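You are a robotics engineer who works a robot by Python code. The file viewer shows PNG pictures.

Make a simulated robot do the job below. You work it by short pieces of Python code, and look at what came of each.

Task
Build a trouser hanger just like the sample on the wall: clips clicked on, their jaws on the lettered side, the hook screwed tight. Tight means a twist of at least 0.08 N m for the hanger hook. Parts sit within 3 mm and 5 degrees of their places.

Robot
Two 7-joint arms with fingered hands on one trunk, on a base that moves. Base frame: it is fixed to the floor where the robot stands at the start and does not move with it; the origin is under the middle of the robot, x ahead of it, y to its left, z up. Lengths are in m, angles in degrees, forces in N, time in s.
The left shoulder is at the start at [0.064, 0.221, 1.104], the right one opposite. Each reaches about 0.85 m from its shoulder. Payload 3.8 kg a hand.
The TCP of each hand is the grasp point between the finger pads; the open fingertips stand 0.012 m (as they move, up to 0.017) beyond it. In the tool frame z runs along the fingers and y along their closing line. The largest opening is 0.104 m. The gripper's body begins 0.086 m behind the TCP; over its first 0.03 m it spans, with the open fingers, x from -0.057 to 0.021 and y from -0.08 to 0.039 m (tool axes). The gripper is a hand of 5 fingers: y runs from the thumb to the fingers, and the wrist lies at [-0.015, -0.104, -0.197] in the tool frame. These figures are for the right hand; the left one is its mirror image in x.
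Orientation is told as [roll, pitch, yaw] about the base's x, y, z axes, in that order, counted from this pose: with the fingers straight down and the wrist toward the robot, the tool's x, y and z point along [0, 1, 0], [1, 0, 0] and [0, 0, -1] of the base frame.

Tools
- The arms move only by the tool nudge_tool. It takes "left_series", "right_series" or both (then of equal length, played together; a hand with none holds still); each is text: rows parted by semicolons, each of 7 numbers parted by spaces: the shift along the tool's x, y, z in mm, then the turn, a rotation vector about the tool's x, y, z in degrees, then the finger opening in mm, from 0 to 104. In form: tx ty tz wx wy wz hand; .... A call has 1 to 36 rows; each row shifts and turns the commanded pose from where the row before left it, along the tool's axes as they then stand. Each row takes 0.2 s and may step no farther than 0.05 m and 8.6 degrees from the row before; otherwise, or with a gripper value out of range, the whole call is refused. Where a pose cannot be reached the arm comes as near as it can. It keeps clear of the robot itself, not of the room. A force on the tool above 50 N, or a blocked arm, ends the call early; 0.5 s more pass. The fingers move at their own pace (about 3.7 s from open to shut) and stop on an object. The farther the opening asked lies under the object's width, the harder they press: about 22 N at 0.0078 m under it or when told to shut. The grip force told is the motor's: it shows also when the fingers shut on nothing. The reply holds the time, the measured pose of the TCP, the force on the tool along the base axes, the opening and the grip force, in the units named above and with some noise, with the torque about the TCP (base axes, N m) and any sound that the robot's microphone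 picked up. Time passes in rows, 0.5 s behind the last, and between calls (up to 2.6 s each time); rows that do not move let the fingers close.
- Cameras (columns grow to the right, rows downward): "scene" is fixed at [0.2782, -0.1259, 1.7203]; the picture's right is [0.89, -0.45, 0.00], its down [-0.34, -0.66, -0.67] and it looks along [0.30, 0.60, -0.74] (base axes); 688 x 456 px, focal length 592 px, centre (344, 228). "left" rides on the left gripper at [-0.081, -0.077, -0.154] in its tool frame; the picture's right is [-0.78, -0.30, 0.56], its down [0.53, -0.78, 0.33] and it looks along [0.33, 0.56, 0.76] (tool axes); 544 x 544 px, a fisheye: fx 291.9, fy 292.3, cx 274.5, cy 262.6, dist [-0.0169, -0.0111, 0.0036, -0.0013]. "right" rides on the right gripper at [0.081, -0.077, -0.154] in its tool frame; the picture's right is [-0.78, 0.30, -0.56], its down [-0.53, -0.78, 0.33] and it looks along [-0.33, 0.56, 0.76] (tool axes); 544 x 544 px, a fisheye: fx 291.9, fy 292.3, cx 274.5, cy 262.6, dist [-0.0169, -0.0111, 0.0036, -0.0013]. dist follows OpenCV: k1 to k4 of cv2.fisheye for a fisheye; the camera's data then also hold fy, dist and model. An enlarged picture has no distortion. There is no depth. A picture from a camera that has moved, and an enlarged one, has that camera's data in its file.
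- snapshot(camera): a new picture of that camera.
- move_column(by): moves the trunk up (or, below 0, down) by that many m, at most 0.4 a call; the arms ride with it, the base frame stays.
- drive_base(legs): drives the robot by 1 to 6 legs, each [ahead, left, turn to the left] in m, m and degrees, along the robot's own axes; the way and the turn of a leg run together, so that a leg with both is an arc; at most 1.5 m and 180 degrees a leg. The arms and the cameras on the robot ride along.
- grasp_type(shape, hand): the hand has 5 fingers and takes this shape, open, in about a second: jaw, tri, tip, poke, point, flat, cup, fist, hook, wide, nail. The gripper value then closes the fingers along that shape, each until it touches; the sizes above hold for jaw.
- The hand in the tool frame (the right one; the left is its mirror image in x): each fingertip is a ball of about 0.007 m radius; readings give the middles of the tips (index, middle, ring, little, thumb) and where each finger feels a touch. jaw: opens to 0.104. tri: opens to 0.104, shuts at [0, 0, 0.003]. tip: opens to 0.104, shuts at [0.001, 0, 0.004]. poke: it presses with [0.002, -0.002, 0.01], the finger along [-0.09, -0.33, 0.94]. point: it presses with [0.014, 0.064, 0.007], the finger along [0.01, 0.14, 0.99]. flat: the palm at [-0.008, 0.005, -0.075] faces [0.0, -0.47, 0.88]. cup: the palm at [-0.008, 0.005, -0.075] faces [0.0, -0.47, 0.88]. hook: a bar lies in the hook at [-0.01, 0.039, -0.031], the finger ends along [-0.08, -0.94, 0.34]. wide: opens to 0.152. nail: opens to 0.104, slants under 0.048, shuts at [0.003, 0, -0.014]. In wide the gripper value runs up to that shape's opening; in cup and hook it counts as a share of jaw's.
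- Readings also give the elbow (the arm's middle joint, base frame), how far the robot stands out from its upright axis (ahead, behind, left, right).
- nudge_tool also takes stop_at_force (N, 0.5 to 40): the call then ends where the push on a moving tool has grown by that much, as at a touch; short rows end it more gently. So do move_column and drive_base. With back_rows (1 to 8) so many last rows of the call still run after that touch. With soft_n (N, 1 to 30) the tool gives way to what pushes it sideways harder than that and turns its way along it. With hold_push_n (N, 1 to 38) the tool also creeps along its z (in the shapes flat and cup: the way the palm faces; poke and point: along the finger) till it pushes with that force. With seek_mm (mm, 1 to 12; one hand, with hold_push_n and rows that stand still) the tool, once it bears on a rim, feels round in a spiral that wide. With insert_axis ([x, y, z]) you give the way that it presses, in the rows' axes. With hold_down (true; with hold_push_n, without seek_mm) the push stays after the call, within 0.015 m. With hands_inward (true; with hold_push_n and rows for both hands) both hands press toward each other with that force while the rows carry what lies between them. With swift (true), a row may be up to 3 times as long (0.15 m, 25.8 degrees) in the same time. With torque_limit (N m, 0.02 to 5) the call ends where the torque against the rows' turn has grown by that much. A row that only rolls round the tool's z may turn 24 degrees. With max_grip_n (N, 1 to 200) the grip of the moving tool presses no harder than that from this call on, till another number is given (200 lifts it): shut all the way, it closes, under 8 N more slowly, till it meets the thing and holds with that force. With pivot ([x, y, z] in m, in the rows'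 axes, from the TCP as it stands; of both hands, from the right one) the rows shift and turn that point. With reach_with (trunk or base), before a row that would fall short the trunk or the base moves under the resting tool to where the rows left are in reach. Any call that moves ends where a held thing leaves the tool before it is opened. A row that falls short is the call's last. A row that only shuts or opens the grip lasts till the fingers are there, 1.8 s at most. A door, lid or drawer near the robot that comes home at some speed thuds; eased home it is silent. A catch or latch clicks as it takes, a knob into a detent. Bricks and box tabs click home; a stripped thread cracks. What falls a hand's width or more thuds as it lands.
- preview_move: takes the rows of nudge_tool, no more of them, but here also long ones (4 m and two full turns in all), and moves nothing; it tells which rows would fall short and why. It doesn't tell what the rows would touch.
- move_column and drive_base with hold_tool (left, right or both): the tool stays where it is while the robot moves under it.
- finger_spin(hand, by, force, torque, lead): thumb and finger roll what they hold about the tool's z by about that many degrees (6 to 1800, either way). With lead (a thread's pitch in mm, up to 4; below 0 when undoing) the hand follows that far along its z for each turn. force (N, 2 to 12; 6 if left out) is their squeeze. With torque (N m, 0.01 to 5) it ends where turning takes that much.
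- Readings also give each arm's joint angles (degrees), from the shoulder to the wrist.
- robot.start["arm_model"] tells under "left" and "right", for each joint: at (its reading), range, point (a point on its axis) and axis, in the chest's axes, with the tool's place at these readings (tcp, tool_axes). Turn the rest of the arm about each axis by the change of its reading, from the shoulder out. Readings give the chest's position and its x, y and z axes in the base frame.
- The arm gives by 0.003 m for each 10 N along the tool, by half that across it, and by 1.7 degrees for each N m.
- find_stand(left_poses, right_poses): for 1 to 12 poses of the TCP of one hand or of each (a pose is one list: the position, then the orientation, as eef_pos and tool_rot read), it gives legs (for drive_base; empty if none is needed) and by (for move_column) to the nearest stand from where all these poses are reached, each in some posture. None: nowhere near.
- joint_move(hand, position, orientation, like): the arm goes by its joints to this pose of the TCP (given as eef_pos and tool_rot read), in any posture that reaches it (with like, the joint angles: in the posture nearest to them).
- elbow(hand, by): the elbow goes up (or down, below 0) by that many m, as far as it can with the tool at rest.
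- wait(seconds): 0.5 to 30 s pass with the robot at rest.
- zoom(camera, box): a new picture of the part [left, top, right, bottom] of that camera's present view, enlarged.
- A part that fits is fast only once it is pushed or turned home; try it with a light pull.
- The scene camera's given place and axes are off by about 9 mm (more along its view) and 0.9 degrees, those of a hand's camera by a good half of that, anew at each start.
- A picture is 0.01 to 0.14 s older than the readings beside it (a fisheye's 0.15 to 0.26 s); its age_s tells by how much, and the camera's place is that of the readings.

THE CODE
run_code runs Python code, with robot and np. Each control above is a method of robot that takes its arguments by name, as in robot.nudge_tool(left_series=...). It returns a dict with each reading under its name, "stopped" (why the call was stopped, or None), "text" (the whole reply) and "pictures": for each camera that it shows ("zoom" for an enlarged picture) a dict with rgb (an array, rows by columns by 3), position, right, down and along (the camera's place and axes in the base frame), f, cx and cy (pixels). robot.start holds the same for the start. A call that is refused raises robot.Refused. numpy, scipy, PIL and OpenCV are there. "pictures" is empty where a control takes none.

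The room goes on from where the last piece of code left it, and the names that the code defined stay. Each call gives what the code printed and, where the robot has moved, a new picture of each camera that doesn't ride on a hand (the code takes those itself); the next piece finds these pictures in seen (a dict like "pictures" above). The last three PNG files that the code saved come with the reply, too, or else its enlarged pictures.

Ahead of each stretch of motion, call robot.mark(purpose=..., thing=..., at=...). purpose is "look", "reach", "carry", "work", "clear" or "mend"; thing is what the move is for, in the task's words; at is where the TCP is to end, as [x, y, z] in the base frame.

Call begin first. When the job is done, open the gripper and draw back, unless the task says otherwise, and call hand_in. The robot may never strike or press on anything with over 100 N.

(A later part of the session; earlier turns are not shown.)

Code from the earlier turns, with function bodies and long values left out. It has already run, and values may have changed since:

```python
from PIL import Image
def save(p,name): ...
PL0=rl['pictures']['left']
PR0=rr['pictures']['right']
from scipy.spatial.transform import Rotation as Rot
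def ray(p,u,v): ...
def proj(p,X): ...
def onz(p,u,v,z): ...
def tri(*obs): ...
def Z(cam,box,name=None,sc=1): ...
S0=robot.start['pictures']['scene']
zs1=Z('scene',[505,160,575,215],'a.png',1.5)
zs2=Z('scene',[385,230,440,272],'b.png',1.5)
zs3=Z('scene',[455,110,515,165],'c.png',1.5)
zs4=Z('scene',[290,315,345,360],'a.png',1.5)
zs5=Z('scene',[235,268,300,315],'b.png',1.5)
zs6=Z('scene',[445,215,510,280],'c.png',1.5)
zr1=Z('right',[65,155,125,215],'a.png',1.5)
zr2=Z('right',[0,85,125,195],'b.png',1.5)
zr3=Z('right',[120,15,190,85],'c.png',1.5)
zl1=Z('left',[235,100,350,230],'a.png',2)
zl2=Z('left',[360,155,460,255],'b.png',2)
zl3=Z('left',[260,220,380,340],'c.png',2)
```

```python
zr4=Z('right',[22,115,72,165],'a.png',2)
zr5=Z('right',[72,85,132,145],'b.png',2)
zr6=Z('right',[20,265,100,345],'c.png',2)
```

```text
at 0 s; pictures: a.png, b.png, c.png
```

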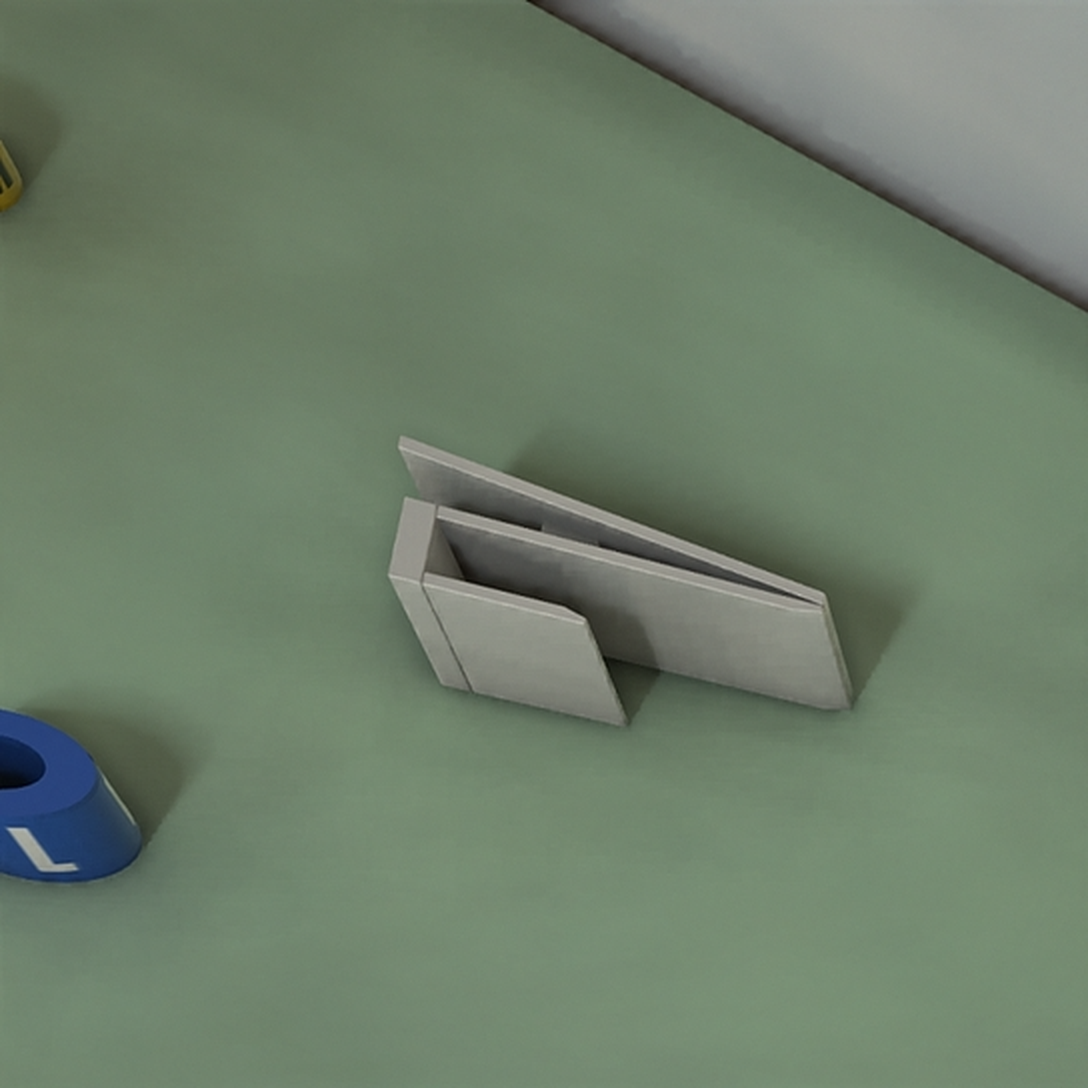

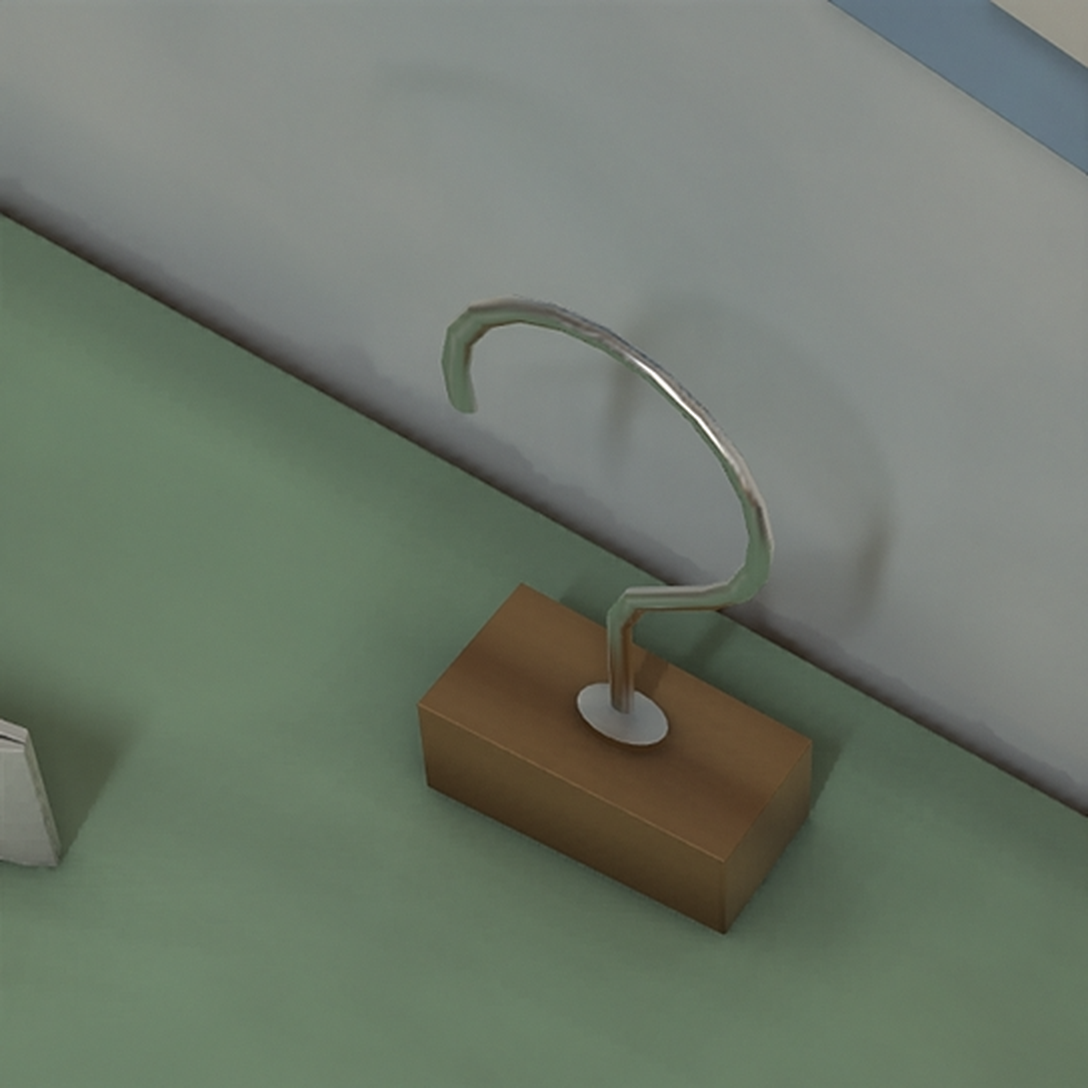

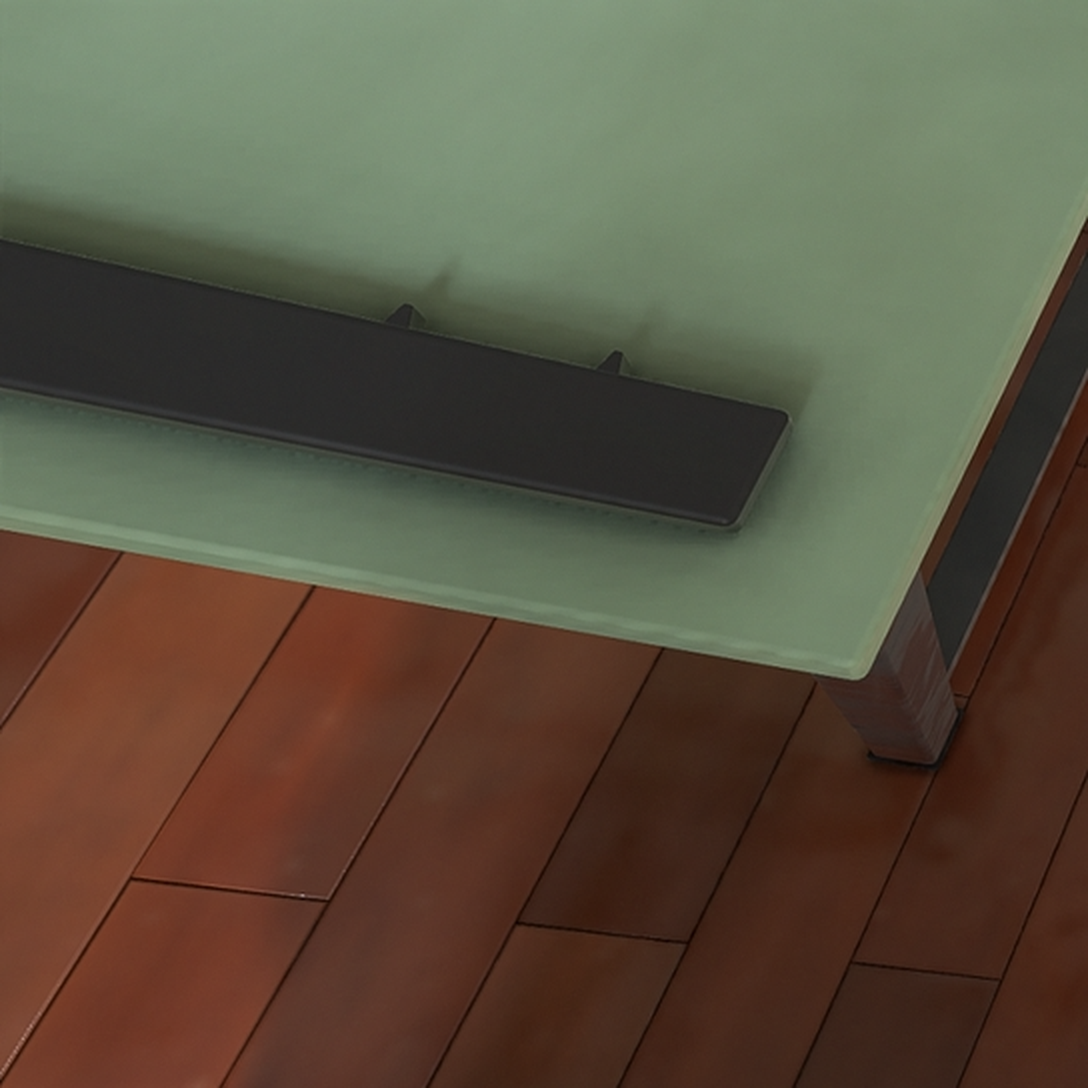

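```python
from scipy.optimize import least_squares
for p in (zs1,zs2,zs3,zs4,zs5,zs6,S0): p['cam']='scene'
for p in (zr1,zr2,zr3,zr4,zr5,zr6,PR0): p['cam']='right'
for p in (zl1,zl2,zl3,PL0): p['cam']='left'
_Z=Z
def Z(cam,box,name=None,sc=1):
    p=_Z(cam,box,name,sc); p['cam']=cam; return p
for p in (zr1,zr4,zl1,zl2): print({k:v for k,v in p.items() if k!='rgb'})
OBS={}
def ob(p,sc,**kw):
    for k,(u,v) in kw.items(): OBS.setdefault(k,[]).append((p,u/sc,v/sc))
# block top corners: bFL (front-left; front = toward robot), bFR, bBL, bBR ; bottoms
ob(zs6,1.5,bFL=(321,407),bBL=(472,297),bBR=(686,463),bFR=(537,575),bFRb=(518,646),bFLb=(306,476),disc=(505.5,425.5))
ob(zr5,2,bFL=(419,705),bBL=(522,584),bBR=(812,741),bFR=(724,861),bFRb=(725,935),bFLb=(427,784),disc=(622.5,714),htip=(465,408))
ob(zl1,2,bFL=(353,471),bBL=(298,426),bBR=(407,297),bFR=(467,341),bFRb=(501,384),bFLb=(389,512),disc=(375.5,378),htip=(225,322))
# clip A (near the middle)
ob(zs2,1.5,A_lev=(357,157),A_jaw=(763,401),A_ub=(250,347),A_uf=(322,242),A_ubb=(235,492),A_st=(443,421),A_stb=(424,570))
ob(zr4,2,A_lev=(401,435),A_jaw=(824,592),A_ub=(389,575),A_uf=(406,497),A_ubb=(442,685),A_st=(585,620),A_stb=(627,725))
ob(zl1,2,A_lev=(227,775),A_jaw=(343,614),A_ub=(298,788),A_uf=(262,777),A_ubb=(353,836),A_st=(342,716),A_stb=(392,767))
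# clip B
ob(zr1,1.5,B_lev=(519,516),B_jaw=(251,301),B_ub=(613,409),B_uf=(553,465),B_st=(492,334),B_levb=(518,586),B_jawb=(260,381))
ob(zl1,2,B_lev=(878,325),B_jaw=(680,456),B_ub=(815,269),B_uf=(846,304),B_st=(741,335),B_levb=(914,393),B_jawb=(722,517))
# bar
ob(zl2,2,ribR1=(435,404),ribR2=(309,527),barRt=(574,295),barRb=(679,347),tFR=(906,313))
ob(zr6,2,ribR1=(618,352),ribR2=(408,305),barRt=(792,410),barRb=(733,524),tFR=(860,671))
ob(zl3,2,ribL1=(212,753),ribL2=(326,641),barLt=(119,873),barLb=(174,963),bossL=(684,265),bossR=(793,157),Tfoot=(932,177))
ob(zs5,1.5,ribL1=(492,240),ribL2=(643,395),barLt=(329,119),barLb=(176,216),bossL=(437,216),bossR=(587,369),Tfoot=(502,571))
ob(zl1,2,tBR=(619,26),yel=(28,947),blue=(370,972))
ob(zr2,1.5,tBR=(738,712),yel=(278,552),blue=(303,702))
for k,o in OBS.items():
    if len(o)>1: print(k,*tri(*o))
```

```text
{'position': array([0.4432, 0.1257, 1.3249]), 'right': array([ 0.296 , -0.7754,  0.5577]), 'down': array([-0.7766, -0.5353, -0.3321]), 'along': array([ 0.556 , -0.335 , -0.7607]), 'f': 1430.5, 'cx': 1362.0, 'cy': 751.1, 'age_s': 0.204, 'cam': 'right'}
{'position': array([0.4432, 0.1257, 1.3249]), 'right': array([ 0.296 , -0.7754,  0.5577]), 'down': array([-0.7766, -0.5353, -0.3321]), 'along': array([ 0.556 , -0.335 , -0.7607]), 'f': 996.1, 'cx': 1433.1, 'cy': 904.2, 'age_s': 0.204, 'cam': 'right'}
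{'position': array([0.2611, 0.3442, 1.2474]), 'right': array([-0.2969, -0.7772, -0.5548]), 'down': array([-0.7775,  0.534 , -0.3321]), 'along': array([ 0.5544,  0.3328, -0.7628]), 'f': 1020.7, 'cx': 197.1, 'cy': 658.4, 'age_s': 0.179, 'cam': 'left'}
{'position': array([0.2611, 0.3442, 1.2474]), 'right': array([-0.2969, -0.7772, -0.5548]), 'down': array([-0.7775,  0.534 , -0.3321]), 'along': array([ 0.5544,  0.3328, -0.7628]), 'f': 1102.5, 'cx': -333.3, 'cy': 540.5, 'age_s': 0.179, 'cam': 'left'}
bFL [0.7923 0.4158 0.8698] [np.float64(9.1), np.float64(3.8), np.float64(8.5)]
bBL [0.8322 0.4257 0.8681] [np.float64(8.8), np.float64(3.8), np.float64(7.6)]
bBR [0.8447 0.3773 0.8673] [np.float64(9.1), np.float64(3.7), np.float64(8.2)]
bFR [0.8062 0.3687 0.8674] [np.float64(9.2), np.float64(4.0), np.float64(8.9)]
bFRb [0.8057 0.3681 0.8484] [np.float64(9.4), np.float64(4.1), np.float64(9.3)]
bFLb [0.7924 0.4159 0.8504] [np.float64(9.2), np.float64(4.0), np.float64(8.6)]
disc [0.8186 0.3969 0.8708] [np.float64(9.1), np.float64(3.9), np.float64(8.4)]
htip [0.8079 0.4204 0.927 ] [np.float64(3.8), np.float64(3.8)]
A_lev [0.7097 0.4852 0.8809] [np.float64(8.6), np.float64(3.4), np.float64(7.7)]
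A_jaw [0.7343 0.4355 0.8776] [np.float64(9.1), np.float64(3.7), np.float64(8.3)]
A_ub [0.6843 0.4661 0.8814] [np.float64(8.9), np.float64(3.5), np.float64(8.9)]
A_uf [0.6994 0.4758 0.8809] [np.float64(8.5), np.float64(3.5), np.float64(7.7)]
A_ubb [0.6843 0.466  0.8555] [np.float64(9.0), np.float64(3.6), np.float64(8.8)]
A_st [0.6991 0.4478 0.8793] [np.float64(8.6), np.float64(3.7), np.float64(8.1)]
A_stb [0.6993 0.448  0.8529] [np.float64(9.2), np.float64(3.8), np.float64(8.9)]
B_lev [0.6852 0.285  0.8807] [np.float64(6.3), np.float64(6.3)]
B_jaw [0.6925 0.3398 0.8824] [np.float64(5.7), np.float64(5.7)]
B_ub [0.7175 0.2879 0.8803] [np.float64(6.0), np.float64(6.0)]
B_uf [0.6988 0.2875 0.8807] [np.float64(6.1), np.float64(6.1)]
B_st [0.7163 0.3113 0.8805] [np.float64(5.6), np.float64(5.6)]
B_levb [0.6849 0.2847 0.8562] [np.float64(6.8), np.float64(6.8)]
B_jawb [0.692  0.3396 0.8582] [np.float64(5.9), np.float64(5.9)]
ribR1 [0.5148 0.2503 0.8685] [np.float64(8.1), np.float64(8.1)]
ribR2 [0.5069 0.2797 0.8698] [np.float64(7.9), np.float64(7.9)]
barRt [0.5187 0.2216 0.8667] [np.float64(8.2), np.float64(8.2)]
barRb [0.4964 0.2162 0.8675] [np.float64(8.7), np.float64(8.7)]
tFR [0.4838 0.1845 0.8558] [np.float64(10.1), np.float64(10.1)]
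ribL1 [0.4471 0.511  0.8705] [np.float64(9.0), np.float64(9.0)]
ribL2 [0.4562 0.4842 0.8658] [np.float64(9.3), np.float64(9.3)]
barLt [0.4349 0.5348 0.8742] [np.float64(8.7), np.float64(8.7)]
barLb [0.4135 0.5294 0.8747] [np.float64(9.5), np.float64(9.5)]
bossL [0.4002 0.3819 1.0299] [np.float64(8.4), np.float64(8.4)]
bossR [0.4096 0.3672 1.0185] [np.float64(7.0), np.float64(7.0)]
Tfoot [0.3967 0.3546 1.0147] [np.float64(3.1), np.float64(3.1)]
tBR [0.9052 0.2837 0.8531] [np.float64(4.5), np.float64(4.5)]
yel [0.7127 0.5695 0.8803] [np.float64(3.1), np.float64(3.1)]
blue [0.6178 0.4721 0.8796] [np.float64(5.1), np.float64(5.1)]
at 0 s; pictures: none, as the robot has not moved
```

```python
for k in ('bossL','bossR','Tfoot'):
    p,u,v=OBS[k][1]; OBS[k][1]=(zs4,u,v)
CAL={'scene':np.zeros(6),'left':np.zeros(6),'right':np.zeros(6)}
def corr(p,c=None,e=None):
    c=CAL[p['cam']] if c is None else c
    R=np.array([p['right'],p['down'],p['along']]).T
    q=dict(p); q['position']=p['position']+R@c[:3]; R2=R@Rot.from_rotvec(c[3:6]).as_matrix()
    if e is not None:
        q['position']=q['position']+e[:3]; R2=Rot.from_rotvec(e[3:]).as_matrix()@R2
    q['right'],q['down'],q['along']=R2.T; return q
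ONTABLE=['bFRb','bFLb','A_ubb','A_stb','B_levb','B_jawb']
def bundle(skip=(),zt=None):
    keys=[k for k,o in OBS.items() if len(o)>1 and k not in skip]
    X0=np.array([tri(*[(corr(p),u,v) for p,u,v in OBS[k]])[0] for k in keys])
    cams=['scene','left','right']
    def res(x):
        C={c:x[6*i:6*i+6] for i,c in enumerate(cams)}; z=x[18]; X=x[19:].reshape(-1,3); r=[]; cache={}
        for k,P in zip(keys,X):
            for p,u,v in OBS[k]:
                if id(p) not in cache: cache[id(p)]=corr(p,C[p['cam']])
                r+=list((proj(cache[id(p)],P)-(u,v))/1.0)
            if k in ONTABLE: r.append((P[2]-z)/0.0004)
        for c in cams:
            s=(0.006,0.009) if c=='scene' else (0.003,0.0055)
            r+=list(C[c][:3]/s[0])+list(C[c][3:]/s[1])
        if zt: r.append((z-zt)/0.0007)
        return np.array(r)
    x0=np.concatenate([CAL[c] for c in cams]+[[0.853],X0.ravel()])
    s=least_squares(res,x0,loss='soft_l1',f_scale=2.5,x_scale=0.001)
    for i,c in enumerate(cams): CAL[c]=s.x[6*i:6*i+6]; print(c,CAL[c][:3]*1000,np.degrees(CAL[c][3:]))
    print('table z',s.x[18],'rms',np.sqrt(np.mean(s.fun**2)))
    return dict(zip(keys,s.x[19:].reshape(-1,3)))
PT=bundle()
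for k,P in PT.items(): print(k,P,[np.round(proj(corr(p),P)-(u,v),1).tolist() for p,u,v in OBS[k]])
za=Z('right',[10,380,190,544],'a.png',1.5)
zb=Z('scene',[0,110,260,300],'b.png',1.5)
zc=Z('scene',[420,300,600,450],'c.png',1.5)
```

```text
scene [-0.5347 -1.665   6.5325] [ 0.5456  0.1501 -0.0367]
left [  2.8458   3.697  -11.4458] [-0.1227  0.077   0.145 ]
right [ 0.2227 -6.9773  5.0713] [-0.0272  0.1145  0.2903]
table z 0.848531601875704 rms 0.574426647948906
bFL [0.8004 0.4191 0.8685] [[0.2, 0.1], [-0.2, -0.2], [0.3, 0.0]]
bBL [0.8404 0.429  0.8672] [[0.2, 0.4], [-0.3, 0.2], [-1.2, -0.2]]
bBR [0.8505 0.3791 0.8686] [[0.0, -0.2], [-0.1, 0.8], [-0.7, -0.2]]
bFR [0.8121 0.3705 0.8683] [[-0.3, -0.2], [0.5, 0.1], [0.0, 0.2]]
bFRb [0.812  0.3702 0.8486] [[-0.0, -0.1], [0.3, -0.1], [0.3, 0.6]]
bFLb [0.8008 0.4195 0.8486] [[-0.1, -0.1], [0.2, 0.2], [-0.3, 0.1]]
disc [0.8256 0.3993 0.8707] [[-0.2, -0.0], [0.3, 0.0], [-0.2, 0.1]]
htip [0.8203 0.4211 0.9208] [[0.0, -0.3], [0.6, 0.1]]
A_lev [0.7214 0.493  0.8742] [[0.3, 0.0], [-0.4, 0.3], [-0.2, -0.1]]
A_jaw [0.7436 0.4401 0.8741] [[-0.2, -0.5], [0.3, 0.8], [0.1, -0.1]]
A_ub [0.6952 0.4731 0.8747] [[0.3, -0.1], [-0.4, -0.5], [1.7, 0.3]]
A_uf [0.7109 0.4833 0.8744] [[-0.0, 0.1], [0.0, 0.2], [-0.8, -0.1]]
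A_ubb [0.6953 0.4732 0.8485] [[0.2, 0.1], [-0.4, -0.3], [0.4, -0.1]]
A_st [0.7093 0.4538 0.8743] [[-0.1, 0.4], [0.2, -0.4], [-0.9, -0.1]]
A_stb [0.7089 0.4534 0.8483] [[-0.3, -0.3], [0.0, 0.1], [0.3, -1.2]]
B_lev [0.6934 0.2829 0.8744] [[-0.0, -0.1], [0.2, 0.0]]
B_jaw [0.7024 0.3392 0.8746] [[-0.0, -0.1], [0.3, 0.1]]
B_ub [0.7257 0.2857 0.8746] [[-0.0, -0.1], [0.2, 0.0]]
B_uf [0.7071 0.2854 0.8747] [[-0.0, -0.1], [0.2, 0.0]]
B_st [0.7253 0.3097 0.8743] [[0.0, 0.3], [-0.5, -0.1]]
B_levb [0.6935 0.2827 0.8486] [[-0.0, -0.5], [0.9, 0.3]]
B_jawb [0.7026 0.3395 0.8486] [[0.2, -0.1], [0.0, 0.6]]
ribR1 [0.5204 0.2482 0.8587] [[-0.4, -0.1], [0.1, 0.4]]
ribR2 [0.5129 0.2785 0.8589] [[-0.4, -0.1], [0.1, 0.4]]
barRt [0.5238 0.2188 0.858 ] [[-0.7, -0.2], [0.2, 0.8]]
barRb [0.501  0.2133 0.8583] [[-0.1, -0.0], [0.0, 0.1]]
tFR [0.488  0.1813 0.8462] [[1.7, 0.4], [-0.5, -3.0]]
ribL1 [0.4524 0.5233 0.8586] [[-0.5, -0.2], [-0.1, 0.2]]
ribL2 [0.4601 0.493  0.8583] [[-0.5, -0.2], [-0.1, 0.2]]
barLt [0.4415 0.5513 0.8574] [[-0.4, -0.1], [-0.0, 0.2]]
barLb [0.4189 0.5451 0.8582] [[1.7, 0.5], [0.2, -0.7]]
bossL [0.4878 0.4002 0.8563] [[-0.1, -0.0], [-0.0, 0.0]]
bossR [0.4938 0.3737 0.8578] [[-0.8, -0.4], [-0.1, 0.3]]
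Tfoot [0.4747 0.3553 0.8572] [[0.4, 0.2], [0.1, -0.2]]
tBR [0.9129 0.2806 0.8494] [[-0.2, -0.0], [0.0, 0.6]]
yel [0.7305 0.581  0.865 ] [[-0.2, -0.1], [-0.0, 0.4]]
blue [0.6314 0.4794 0.8646] [[0.2, 0.0], [0.0, -0.4]]
at 0 s; pictures: a.png, b.png, c.png
```

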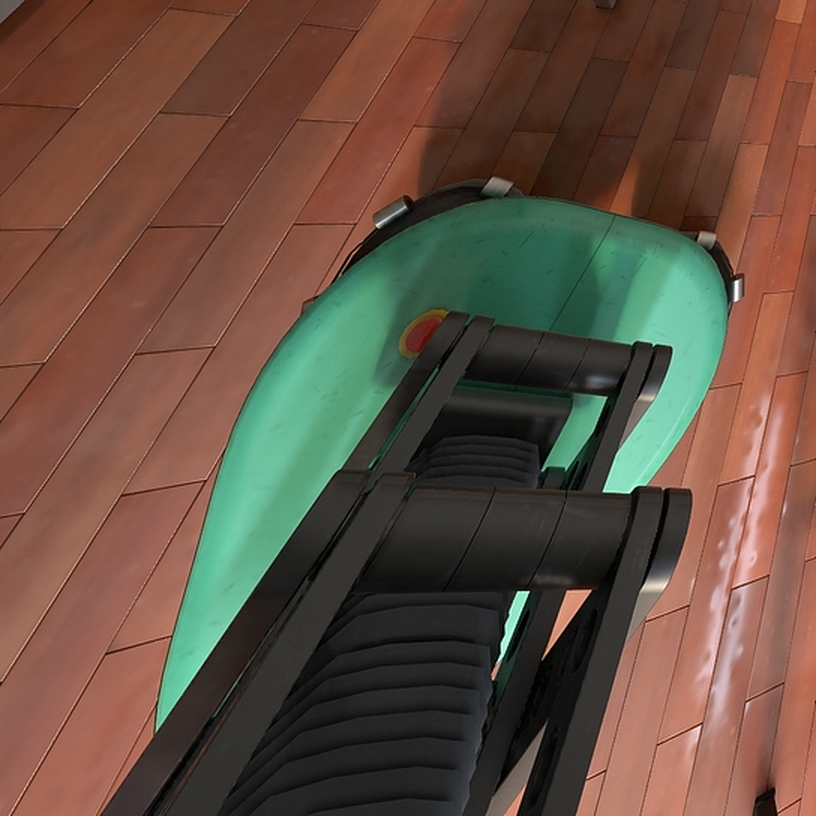

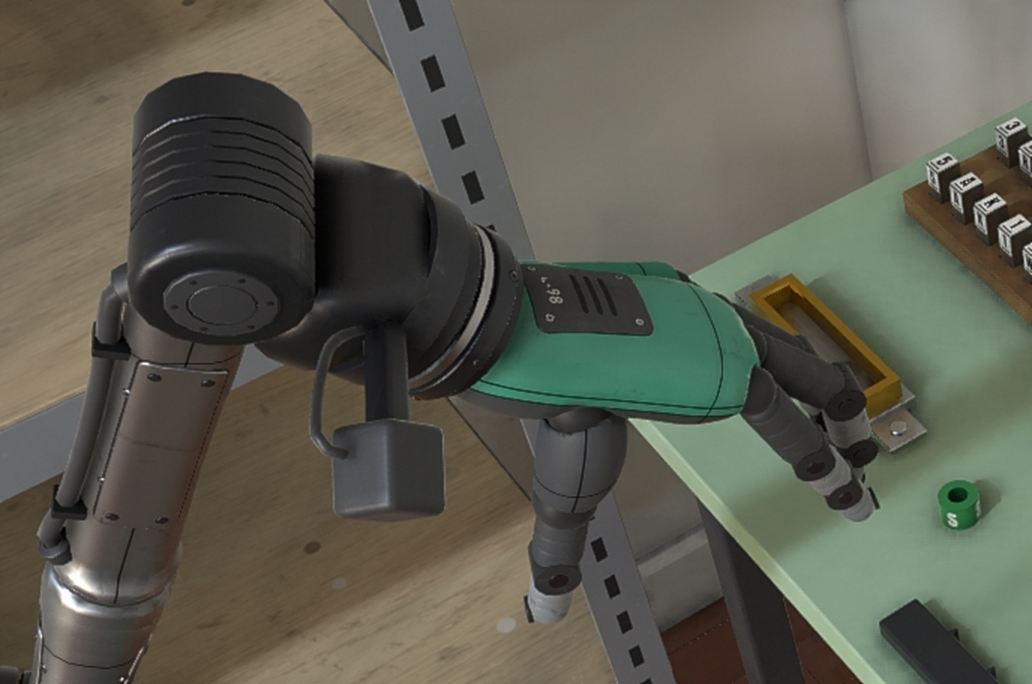

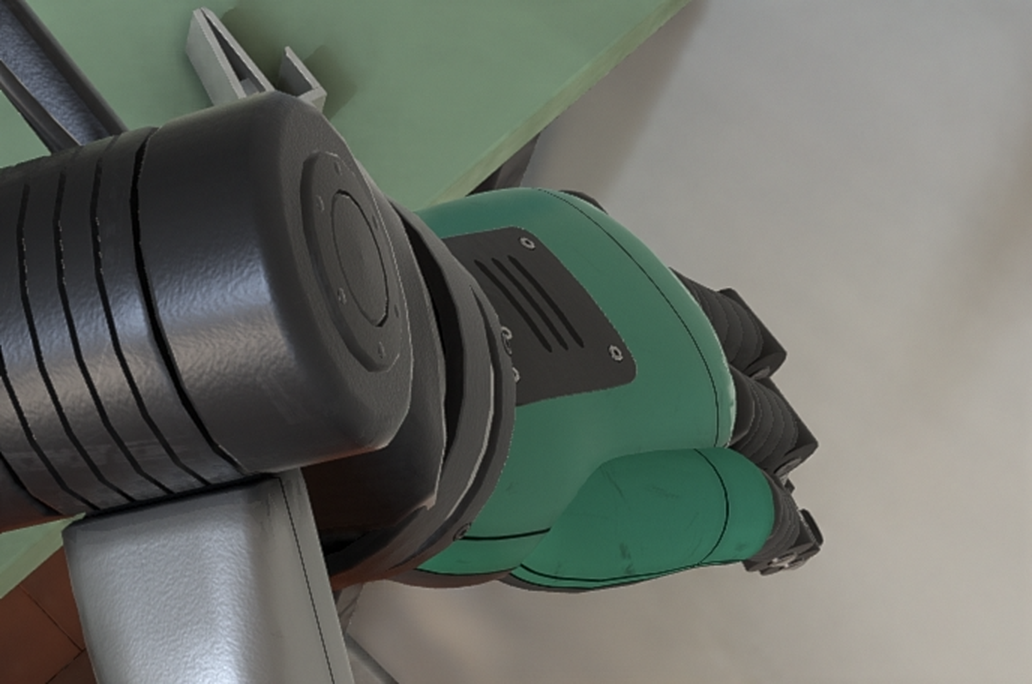

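```python
ZT=0.8485
def P(p,u,v,sc,z): return onz(corr(p),u/sc,v/sc,z)
ex=PT['tBR']-PT['tFR']; ex[2]=0; print('table depth',np.linalg.norm(ex)); ex/=np.linalg.norm(ex); PHI=np.degrees(np.arctan2(ex[1],ex[0])); print(PHI)
RT=Rot.from_euler('z',PHI,degrees=True).as_matrix(); OT=np.array([*PT['tFR'][:2],ZT])
toT=lambda X: RT.T@(np.array(X)-OT)
frT=lambda X: RT@np.array(X,float)+OT
for k in PT: print(k,np.round(toT(PT[k])*1000,1))
# clip profile from zs2
zc_=0.8744
pts=dict(uf=(322,242),ub=(250,347),in_f=(341,268),in_b=(291,346),top_in_f=(349,254),top_in_b=(282,358),sl_ch=(427,402),sl_tip=(443,421),lp_ch=(709,421),lp_tip=(747,424),lp_tipo=(751,416),lev_o=(357,157),lev_i=(347,169),jaw=(763,401))
W={k:P(zs2,*v,1.5,zc_) for k,v in pts.items()}
u=W['in_f']-W['lp_ch']; u/=np.linalg.norm(u); f=np.cross(u,[0,0,1.]); print(u,f)
for k in W: print(k,np.round([(W[k]-W['in_f'])@u*1000,(W[k]-W['in_f'])@f*1000],1))
print('leg foot',toT(P(zr6,940,765,2,0)),toT(P(zr6,868,762,2,0)))
for uv in [(498,185),(392,212),(706,240),(740,288)]: print('wheel',P(za,*uv,1.5,0.08))
for uv in [(612,213)]: print('base front',[P(za,*uv,1.5,z) for z in (0.1,0.2,0.3)])
for uv in [(545,335),(495,490)]: print('trunk',[P(za,*uv,1.5,z) for z in (0.4,0.5,0.6,0.7,0.8,0.9)])
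zf1=Z('left',[205,215,275,285],'a.png',1.5)
zf2=Z('left',[255,355,325,425],'b.png',1.5)
zf3=Z('scene',[135,195,265,290],'c.png',1.5)
```

```text
table depth 0.4363632044998674
13.157466491639026
bFL [358.3 160.4  20. ]
bBL [399.6 161.   18.7]
bBR [398.  110.1  20.1]
bFR [358.7 110.4  19.8]
bFRb [358.5 110.2   0.1]
bFLb [358.8 160.7   0.1]
disc [378.5 135.4  22.2]
htip [378.2 157.9  72.3]
A_lev [298.3 250.3  25.7]
A_jaw [307.9 193.8  25.6]
A_ub [268.2 237.   26.2]
A_uf [285.8 243.4  25.9]
A_ubb [268.3 237.1  -0. ]
A_st [277.6 215.   25.8]
A_stb [277.1 214.6  -0.2]
B_lev [223.1  52.1  25.9]
B_jaw [244.7 105.   26.1]
B_ub [255.3  47.6  26.1]
B_uf [237.1  51.5  26.2]
B_st [260.3  71.   25.8]
B_levb [223.2  51.9   0.1]
B_jawb [245.  105.2   0.1]
ribR1 [46.8 57.8 10.2]
ribR2 [46.5 89.  10.4]
barRt [43.4 28.3  9.5]
barRb [20.  28.2  9.8]
tFR [ 0.   0.  -2.3]
ribL1 [ 43.2 341.1  10.1]
ribL2 [ 43.8 309.8   9.8]
barLt [ 39.  370.8   8.9]
barLb [ 15.5 370.    9.7]
bossL [ 49.7 213.2   7.8]
bossR [ 49.4 186.    9.3]
Tfoot [ 26.7 172.4   8.7]
tBR [436.4   0.    0.9]
yel [327.2 334.   16.5]
blue [207.6 257.6  16.1]
[-0.5495  0.8355  0.    ] [ 0.8355  0.5495 -0.    ]
uf [3.7 2.5]
ub [  3.8 -16. ]
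in_f [0. 0.]
in_b [ -0.2 -13.5]
top_in_f [0.1 2.4]
top_in_b [ -0.1 -15.7]
sl_ch [-17.4 -13.4]
sl_tip [-20.2 -15. ]
lp_ch [-46.5  -0. ]
lp_tip [-50.5   1.7]
lp_tipo [-50.4   3.1]
lev_o [ 5.9 16.4]
lev_i [ 6.1 14.1]
jaw [-50.6   5.8]
leg foot [ 0.0403  0.0214 -0.8485] [ 0.0361  0.0539 -0.8485]
wheel [0.2047 0.1858 0.08  ]
wheel [0.1431 0.2902 0.08  ]
wheel [ 0.2013 -0.1956  0.08  ]
wheel [ 0.1436 -0.3039  0.08  ]
base front [array([ 0.2099, -0.0049,  0.1   ]), array([0.2296, 0.006 , 0.2   ]), array([0.2494, 0.0168, 0.3   ])]
trunk [array([0.1437, 0.0222, 0.4   ]), array([0.177 , 0.0336, 0.5   ]), array([0.2104, 0.045 , 0.6   ]), array([0.2437, 0.0564, 0.7   ]), array([0.277 , 0.0678, 0.8   ]), array([0.3103, 0.0793, 0.9   ])]
trunk [array([ 0.0197, -0.017 ,  0.4   ]), array([ 0.0664, -0.0014,  0.5   ]), array([0.1132, 0.0143, 0.6   ]), array([0.16  , 0.0299, 0.7   ]), array([0.2067, 0.0456, 0.8   ]), array([0.2535, 0.0613, 0.9   ])]
at 0 s; pictures: a.png, b.png, c.png
```

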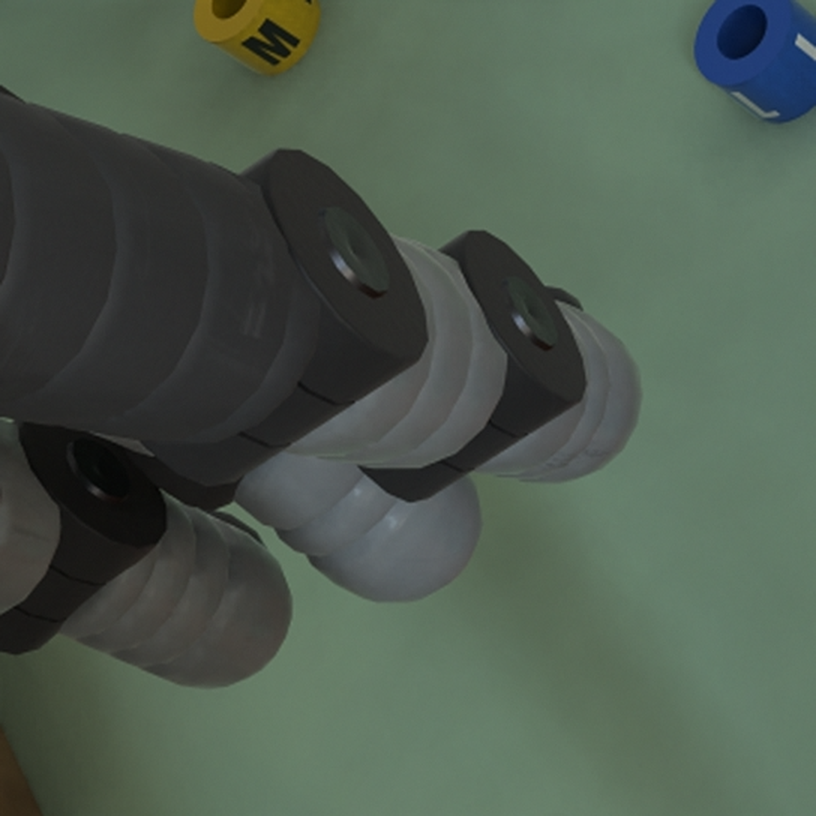

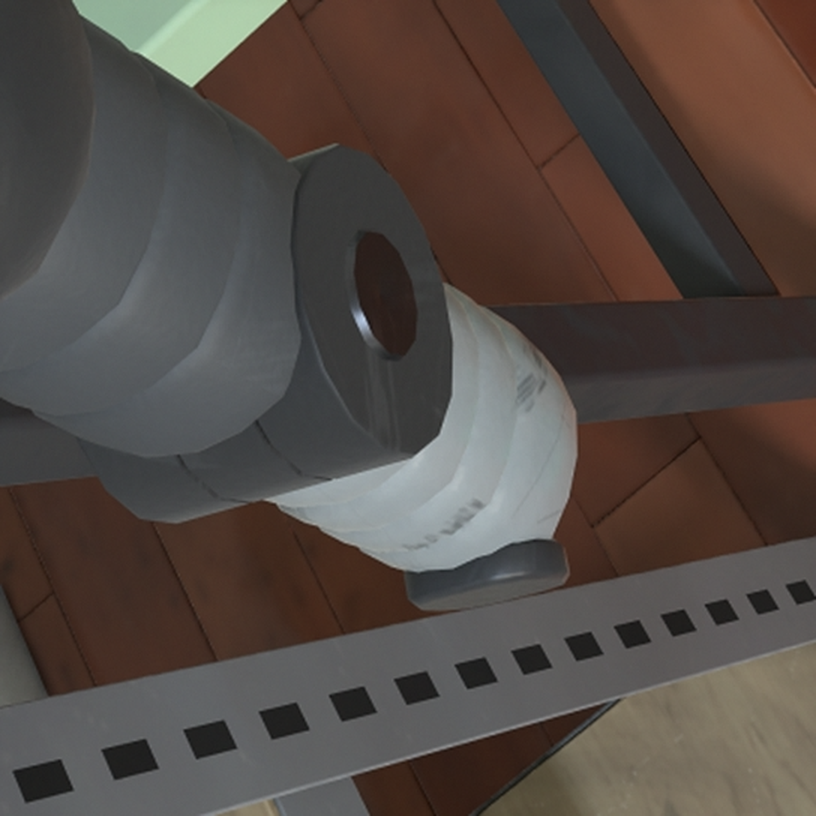

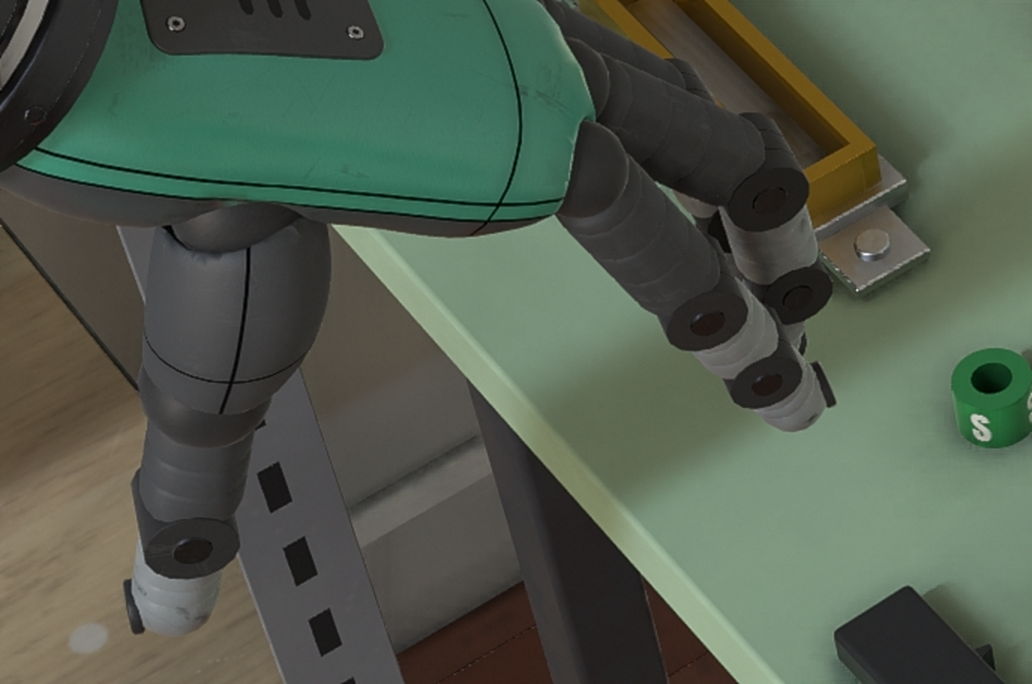

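```python
from PIL import ImageDraw
R0=np.array([[0,1,0],[1,0,0],[0,0,-1.]]).T
def Rof(rpy): return Rot.from_euler('xyz',rpy,degrees=True).as_matrix()@R0
def rpyof(R): return Rot.from_matrix(R@R0.T).as_euler('xyz',degrees=True)
def pose(r,h): return np.array(r[h+'_eef_pos'],float),Rof(r[h+'_tool_rot'])
def tips(r,h):
    p,R=pose(r,h); return np.array(r[h+'_fingertips'])@R.T+p
def overlay(p,name,sc=1.5,balls=(),lines=(),pts=(),both=False,rad=0.007,gamma=1):
    a=p['rgb'] if gamma==1 else (255*(p['rgb']/255.)**gamma).astype(np.uint8)
    im=Image.fromarray(a); im=im.resize((int(im.width*sc),int(im.height*sc)),Image.LANCZOS); d=ImageDraw.Draw(im)
    for q,col in ([(p,'red')] if both else [])+[(corr(p),'yellow')]:
        for B in balls:
            v=B-q['position']; v/=np.linalg.norm(v); a=np.cross(v,[0.3,0.5,0.1]); a/=np.linalg.norm(a); b=np.cross(v,a)
            d.line([tuple(proj(q,B+rad*(a*np.cos(t)+b*np.sin(t)))*sc) for t in np.linspace(0,2*np.pi,40)],fill=col)
        for L in lines: d.line([tuple(proj(q,X)*sc) for X in L],fill=col)
        for X in pts:
            u,v=proj(q,X)*sc; d.line([(u-5,v),(u+5,v)],fill='red'); d.line([(u,v-5),(u,v+5)],fill='red')
    im.save(name)
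rs=[robot.snapshot(camera='scene') for i in range(6)]
print(rs[0].keys())
for r in rs: print(r.get('left_eef_pos'),r.get('left_tool_rot'),r.get('robot x, y, heading'),r.get('clock'))
st=robot.start
overlay(zf1,'a.png',balls=tips(st,'left'),both=True)
overlay(zf3,'c.png',balls=tips(st,'left'),both=True)
zf4=Z('right',[270,220,345,295]); overlay(zf4,'b.png',balls=tips(st,'right'),both=True)
```

```text
dict_keys(['stopped', 'text', 'taken', 'pictures'])
None None None None
None None None None
None None None None
None None None None
None None None None
None None None None
at 0 s; pictures: a.png, c.png, b.png
```

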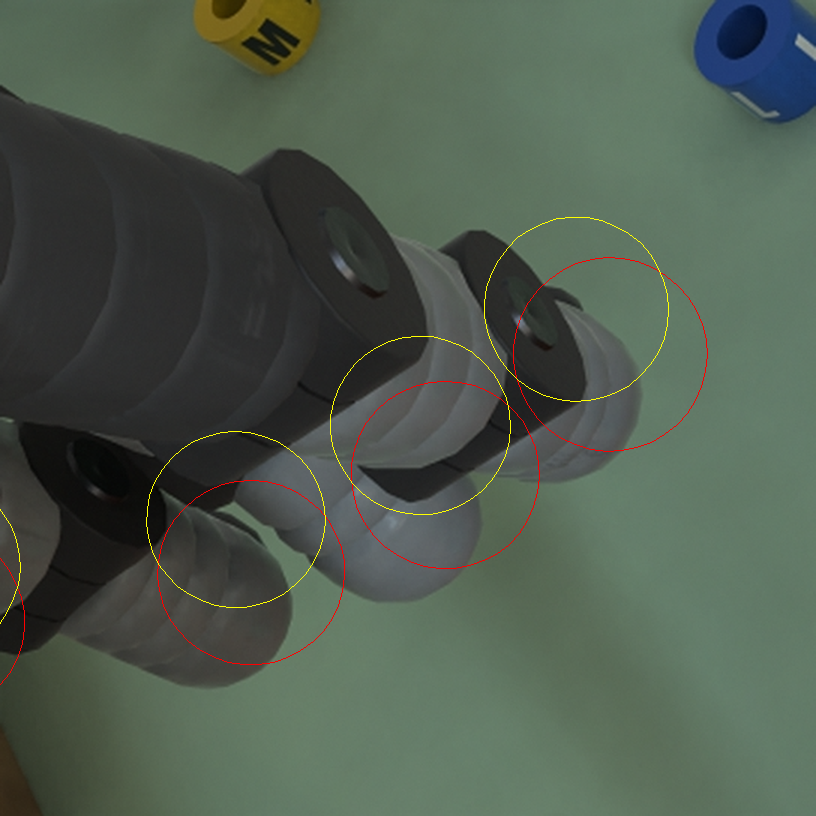

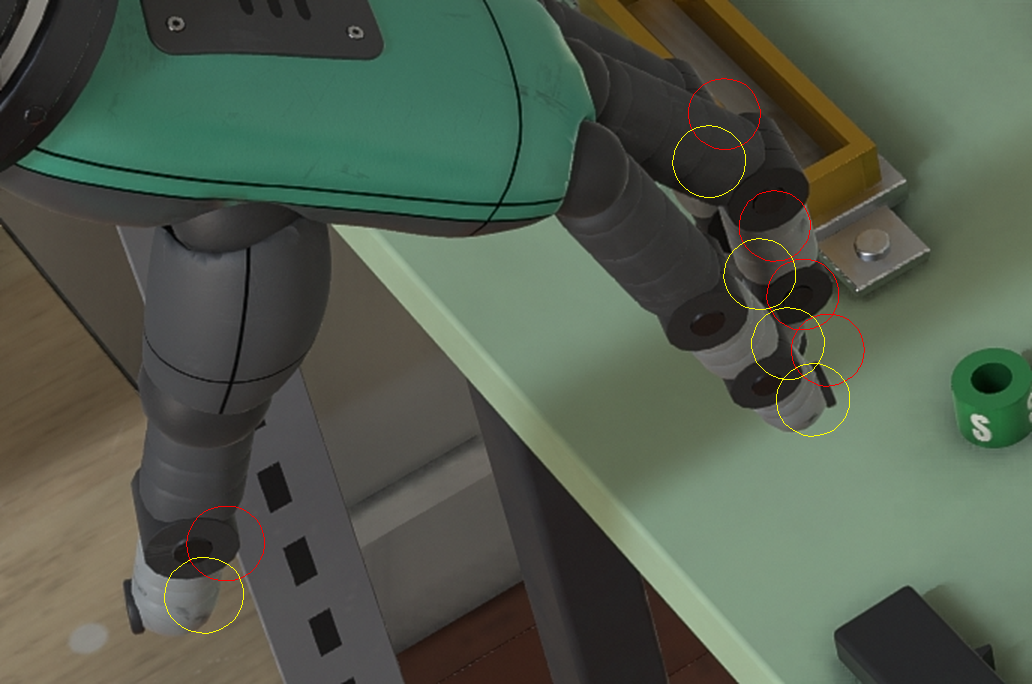

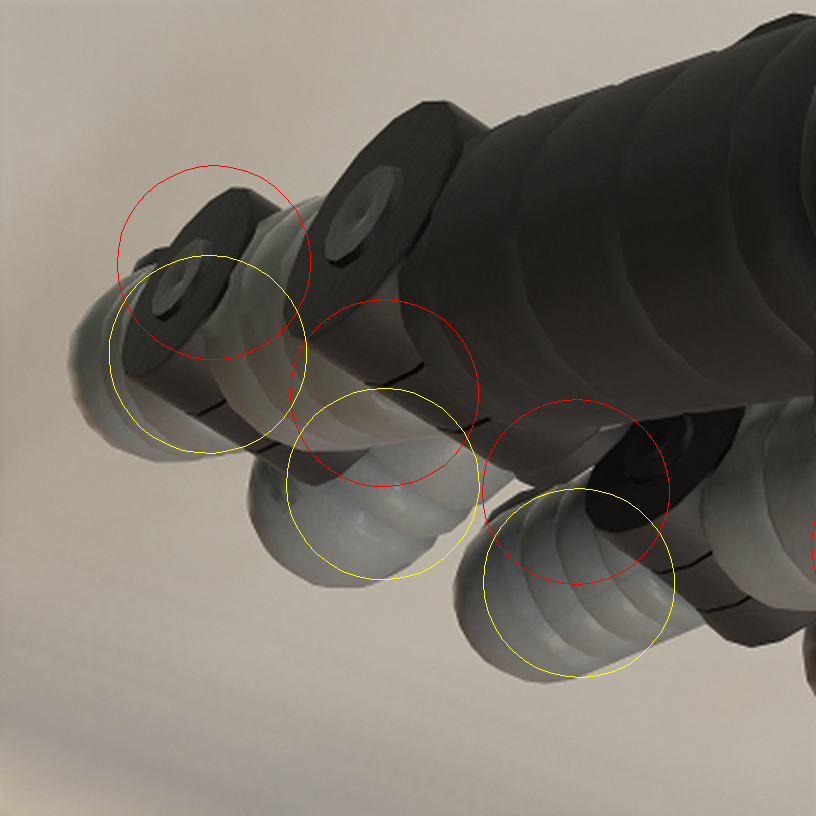

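```python
KN=[]
def kn(p,sc,X,uv,sig=0.0005): KN.append((p,np.array(X),uv[0]/sc,uv[1]/sc,sig))
tl=tips(st,'left'); tr=tips(st,'right')
for i,uv in enumerate([(545,385),(387,509),(201,595)]): kn(zf1,1.5,tl[i],uv)
for i,uv in enumerate([(166,364),(343,494),(548,590)]): kn(zf4,1.5,tr[i],uv)
kn(zf3,1.5,tl[0],(791,397)); kn(zf3,1.5,tl[4],(176,596)); kn(zf2,1.5,tl[4],(455,440),0.0008)
EP={}
def bundle(skip=(),zt=None,verbose=False):
    keys=[k for k,o in OBS.items() if len(o)>1 and k not in skip]
    X0=np.array([tri(*[(corr(p),u,v) for p,u,v in OBS[k]])[0] for k in keys])
    cams=['scene','left','right']
    sid=lambda p:(p['cam'],)+tuple(np.round(p['position'],4))
    shots=sorted({sid(p) for k in keys for p,u,v in OBS[k] if p['cam']!='scene'}); n0=19+6*len(shots)
    def res(x):
        C={c:x[6*i:6*i+6] for i,c in enumerate(cams)}; z=x[18]; E=dict(zip(shots,x[19:n0].reshape(-1,6))); X=x[n0:].reshape(-1,3); r=[]; cache={}
        for k,Pp in zip(keys,X):
            for p,u,v in OBS[k]:
                if id(p) not in cache: cache[id(p)]=corr(p,C[p['cam']],E.get(sid(p)))
                r+=list((proj(cache[id(p)],Pp)-(u,v))/np.hypot(0.8,0.0002*p['f']/np.linalg.norm(Pp-p['position'])))
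            if k in ONTABLE: r.append((Pp[2]-z)/0.0004)
        for p,Pp,u,v,sig in KN:
            q=corr(p,C[p['cam']]); r+=list((proj(q,Pp)-(u,v))/(sig*p['f']/np.linalg.norm(Pp-p['position'])))
        for c in cams:
            s=(np.array([0.006,0.006,0.012]),0.009) if c=='scene' else (np.array([0.004,0.004,0.008]),0.006)
            r+=list(C[c][:3]/s[0])+list(C[c][3:]/s[1])
        for e in E.values(): r+=list(e[:3]/0.0005)+list(e[3:]/0.0015)
        if zt: r.append((z-zt)/0.0007)
        return np.array(r)
    x0=np.concatenate([CAL[c] for c in cams]+[[0.85],np.zeros(6*len(shots)),X0.ravel()])
    s=least_squares(res,x0,loss='soft_l1',f_scale=2.5,x_scale=0.001,max_nfev=25)
    for i,c in enumerate(cams): CAL[c]=s.x[6*i:6*i+6]; print(c,CAL[c][:3]*1000,np.degrees(CAL[c][3:]))
    print('table z',s.x[18],'rms',np.sqrt(np.mean(s.fun**2)),'max',abs(s.fun).max())
    for k,e in zip(shots,s.x[19:n0].reshape(-1,6)): print(k[0],np.round(e[:3]*1000,1),np.round(np.degrees(e[3:]),2))
    global ZT; ZT=s.x[18]
    return dict(zip(keys,s.x[n0:].reshape(-1,3)))
PT=bundle()
for p,X,u,v,s in KN: print(p['cam'],np.round((proj(corr(p),X)-(u,v))/p['f']*np.linalg.norm(X-p['position'])*1000,2))
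def setT():
    global PHI,RT,OT
    ex=PT['tBR']-PT['tFR']; PHI=np.degrees(np.arctan2(ex[1],ex[0]))
    RT=Rot.from_euler('z',PHI,degrees=True).as_matrix(); OT=np.array([*PT['tFR'][:2],ZT]); print(PHI,OT)
setT()
for k in PT: print(k,PT[k],np.round(toT(PT[k])*1000,1))
zf5=Z('right',[210,380,280,450]); overlay(zf5,'a.png',balls=tr); overlay(zf2,'b.png',balls=tl)
```

```text
scene [ 0.5739 -3.1895 12.0066] [0.3715 0.3115 0.0528]
left [ 4.9513 -1.9517 -9.8143] [-0.0195  0.1288  0.2289]
right [ 3.4016 -7.993   8.0963] [-0.1373  0.0605  0.274 ]
table z 0.8528968235600185 rms 0.5110536159045456 max 3.527529180547492
left [-0.   0.   0.2] [ 0.02 -0.    0.  ]
right [ 0.1  0.1 -0. ] [ 0.01  0.01 -0.01]
left [-0.02  0.25]
left [ 0.13 -0.43]
left [0.19 0.19]
right [ 0.11 -0.15]
right [ 0.23 -0.09]
right [-0.22  0.22]
scene [-0.13 -0.03]
scene [ 0.11 -0.17]
left [-0.24 -0.12]
13.091022216768419 [0.4902 0.1781 0.8529]
bFL [0.7992 0.4128 0.8727] [354.1 158.6  19.8]
bBL [0.8388 0.4225 0.8714] [394.9 159.1  18.5]
bBR [0.8487 0.3731 0.8728] [393.3 108.8  19.9]
bFR [0.8106 0.3647 0.8726] [354.4 109.2  19.7]
bFRb [0.8106 0.3644 0.853 ] [354.3 108.9   0.1]
bFLb [0.7996 0.4132 0.8529] [354.6 158.9   0. ]
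disc [0.8241 0.3932 0.875 ] [373.9 133.9  22.1]
htip [0.8189 0.4147 0.9244] [373.8 156.   71.5]
A_lev [0.7212 0.486  0.8784] [294.8 247.5  25.5]
A_jaw [0.7431 0.4337 0.8784] [304.2 191.7  25.5]
A_ub [0.6953 0.4664 0.8789] [265.1 234.4  26. ]
A_uf [0.7107 0.4764 0.8786] [282.4 240.6  25.7]
A_ubb [0.6953 0.4665 0.8529] [265.2 234.5  -0. ]
A_st [0.7091 0.4473 0.8785] [274.2 212.6  25.6]
A_stb [0.7088 0.447  0.8527] [273.8 212.4  -0.2]
B_lev [0.6935 0.2784 0.8782] [220.8  51.6  25.3]
B_jaw [0.7024 0.3341 0.8785] [242.1 103.9  25.6]
B_ub [0.7255 0.2811 0.8785] [252.5  47.   25.6]
B_uf [0.7071 0.2808 0.8785] [234.5  50.9  25.6]
B_st [0.725  0.3049 0.8782] [257.5  70.3  25.3]
B_levb [0.6934 0.2781 0.8529] [220.6  51.4  -0. ]
B_jawb [0.7024 0.3343 0.853 ] [242.1 104.    0.1]
ribR1 [0.5223 0.2444 0.8624] [46.3 57.3  9.5]
ribR2 [0.515  0.2744 0.8626] [46.  88.2  9.7]
barRt [0.5257 0.2152 0.8615] [43.  28.1  8.6]
barRb [0.5031 0.2098 0.8619] [19.8 27.9  9. ]
tFR [0.4902 0.1781 0.8498] [ 0.   0.  -3.1]
ribL1 [0.4551 0.5164 0.8634] [ 42.5 337.4  10.5]
ribL2 [0.4626 0.4864 0.8631] [ 43.  306.6  10.2]
barLt [0.4444 0.544  0.8622] [ 38.3 366.8   9.3]
barLb [0.4221 0.538  0.8631] [ 15.2 366.   10.2]
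bossL [0.4898 0.3948 0.8611] [ 48.7 211.2   8.2]
bossR [0.4956 0.3686 0.8626] [ 48.4 184.3   9.7]
Tfoot [0.4768 0.3505 0.8621] [ 26.  171.    9.2]
tBR [0.9097 0.2757 0.8542] [430.7   0.    1.3]
yel [0.7302 0.5729 0.8695] [323.2 330.2  16.6]
blue [0.6323 0.4728 0.8688] [205.1 254.9  15.9]
at 0 s; pictures: a.png, b.png
```

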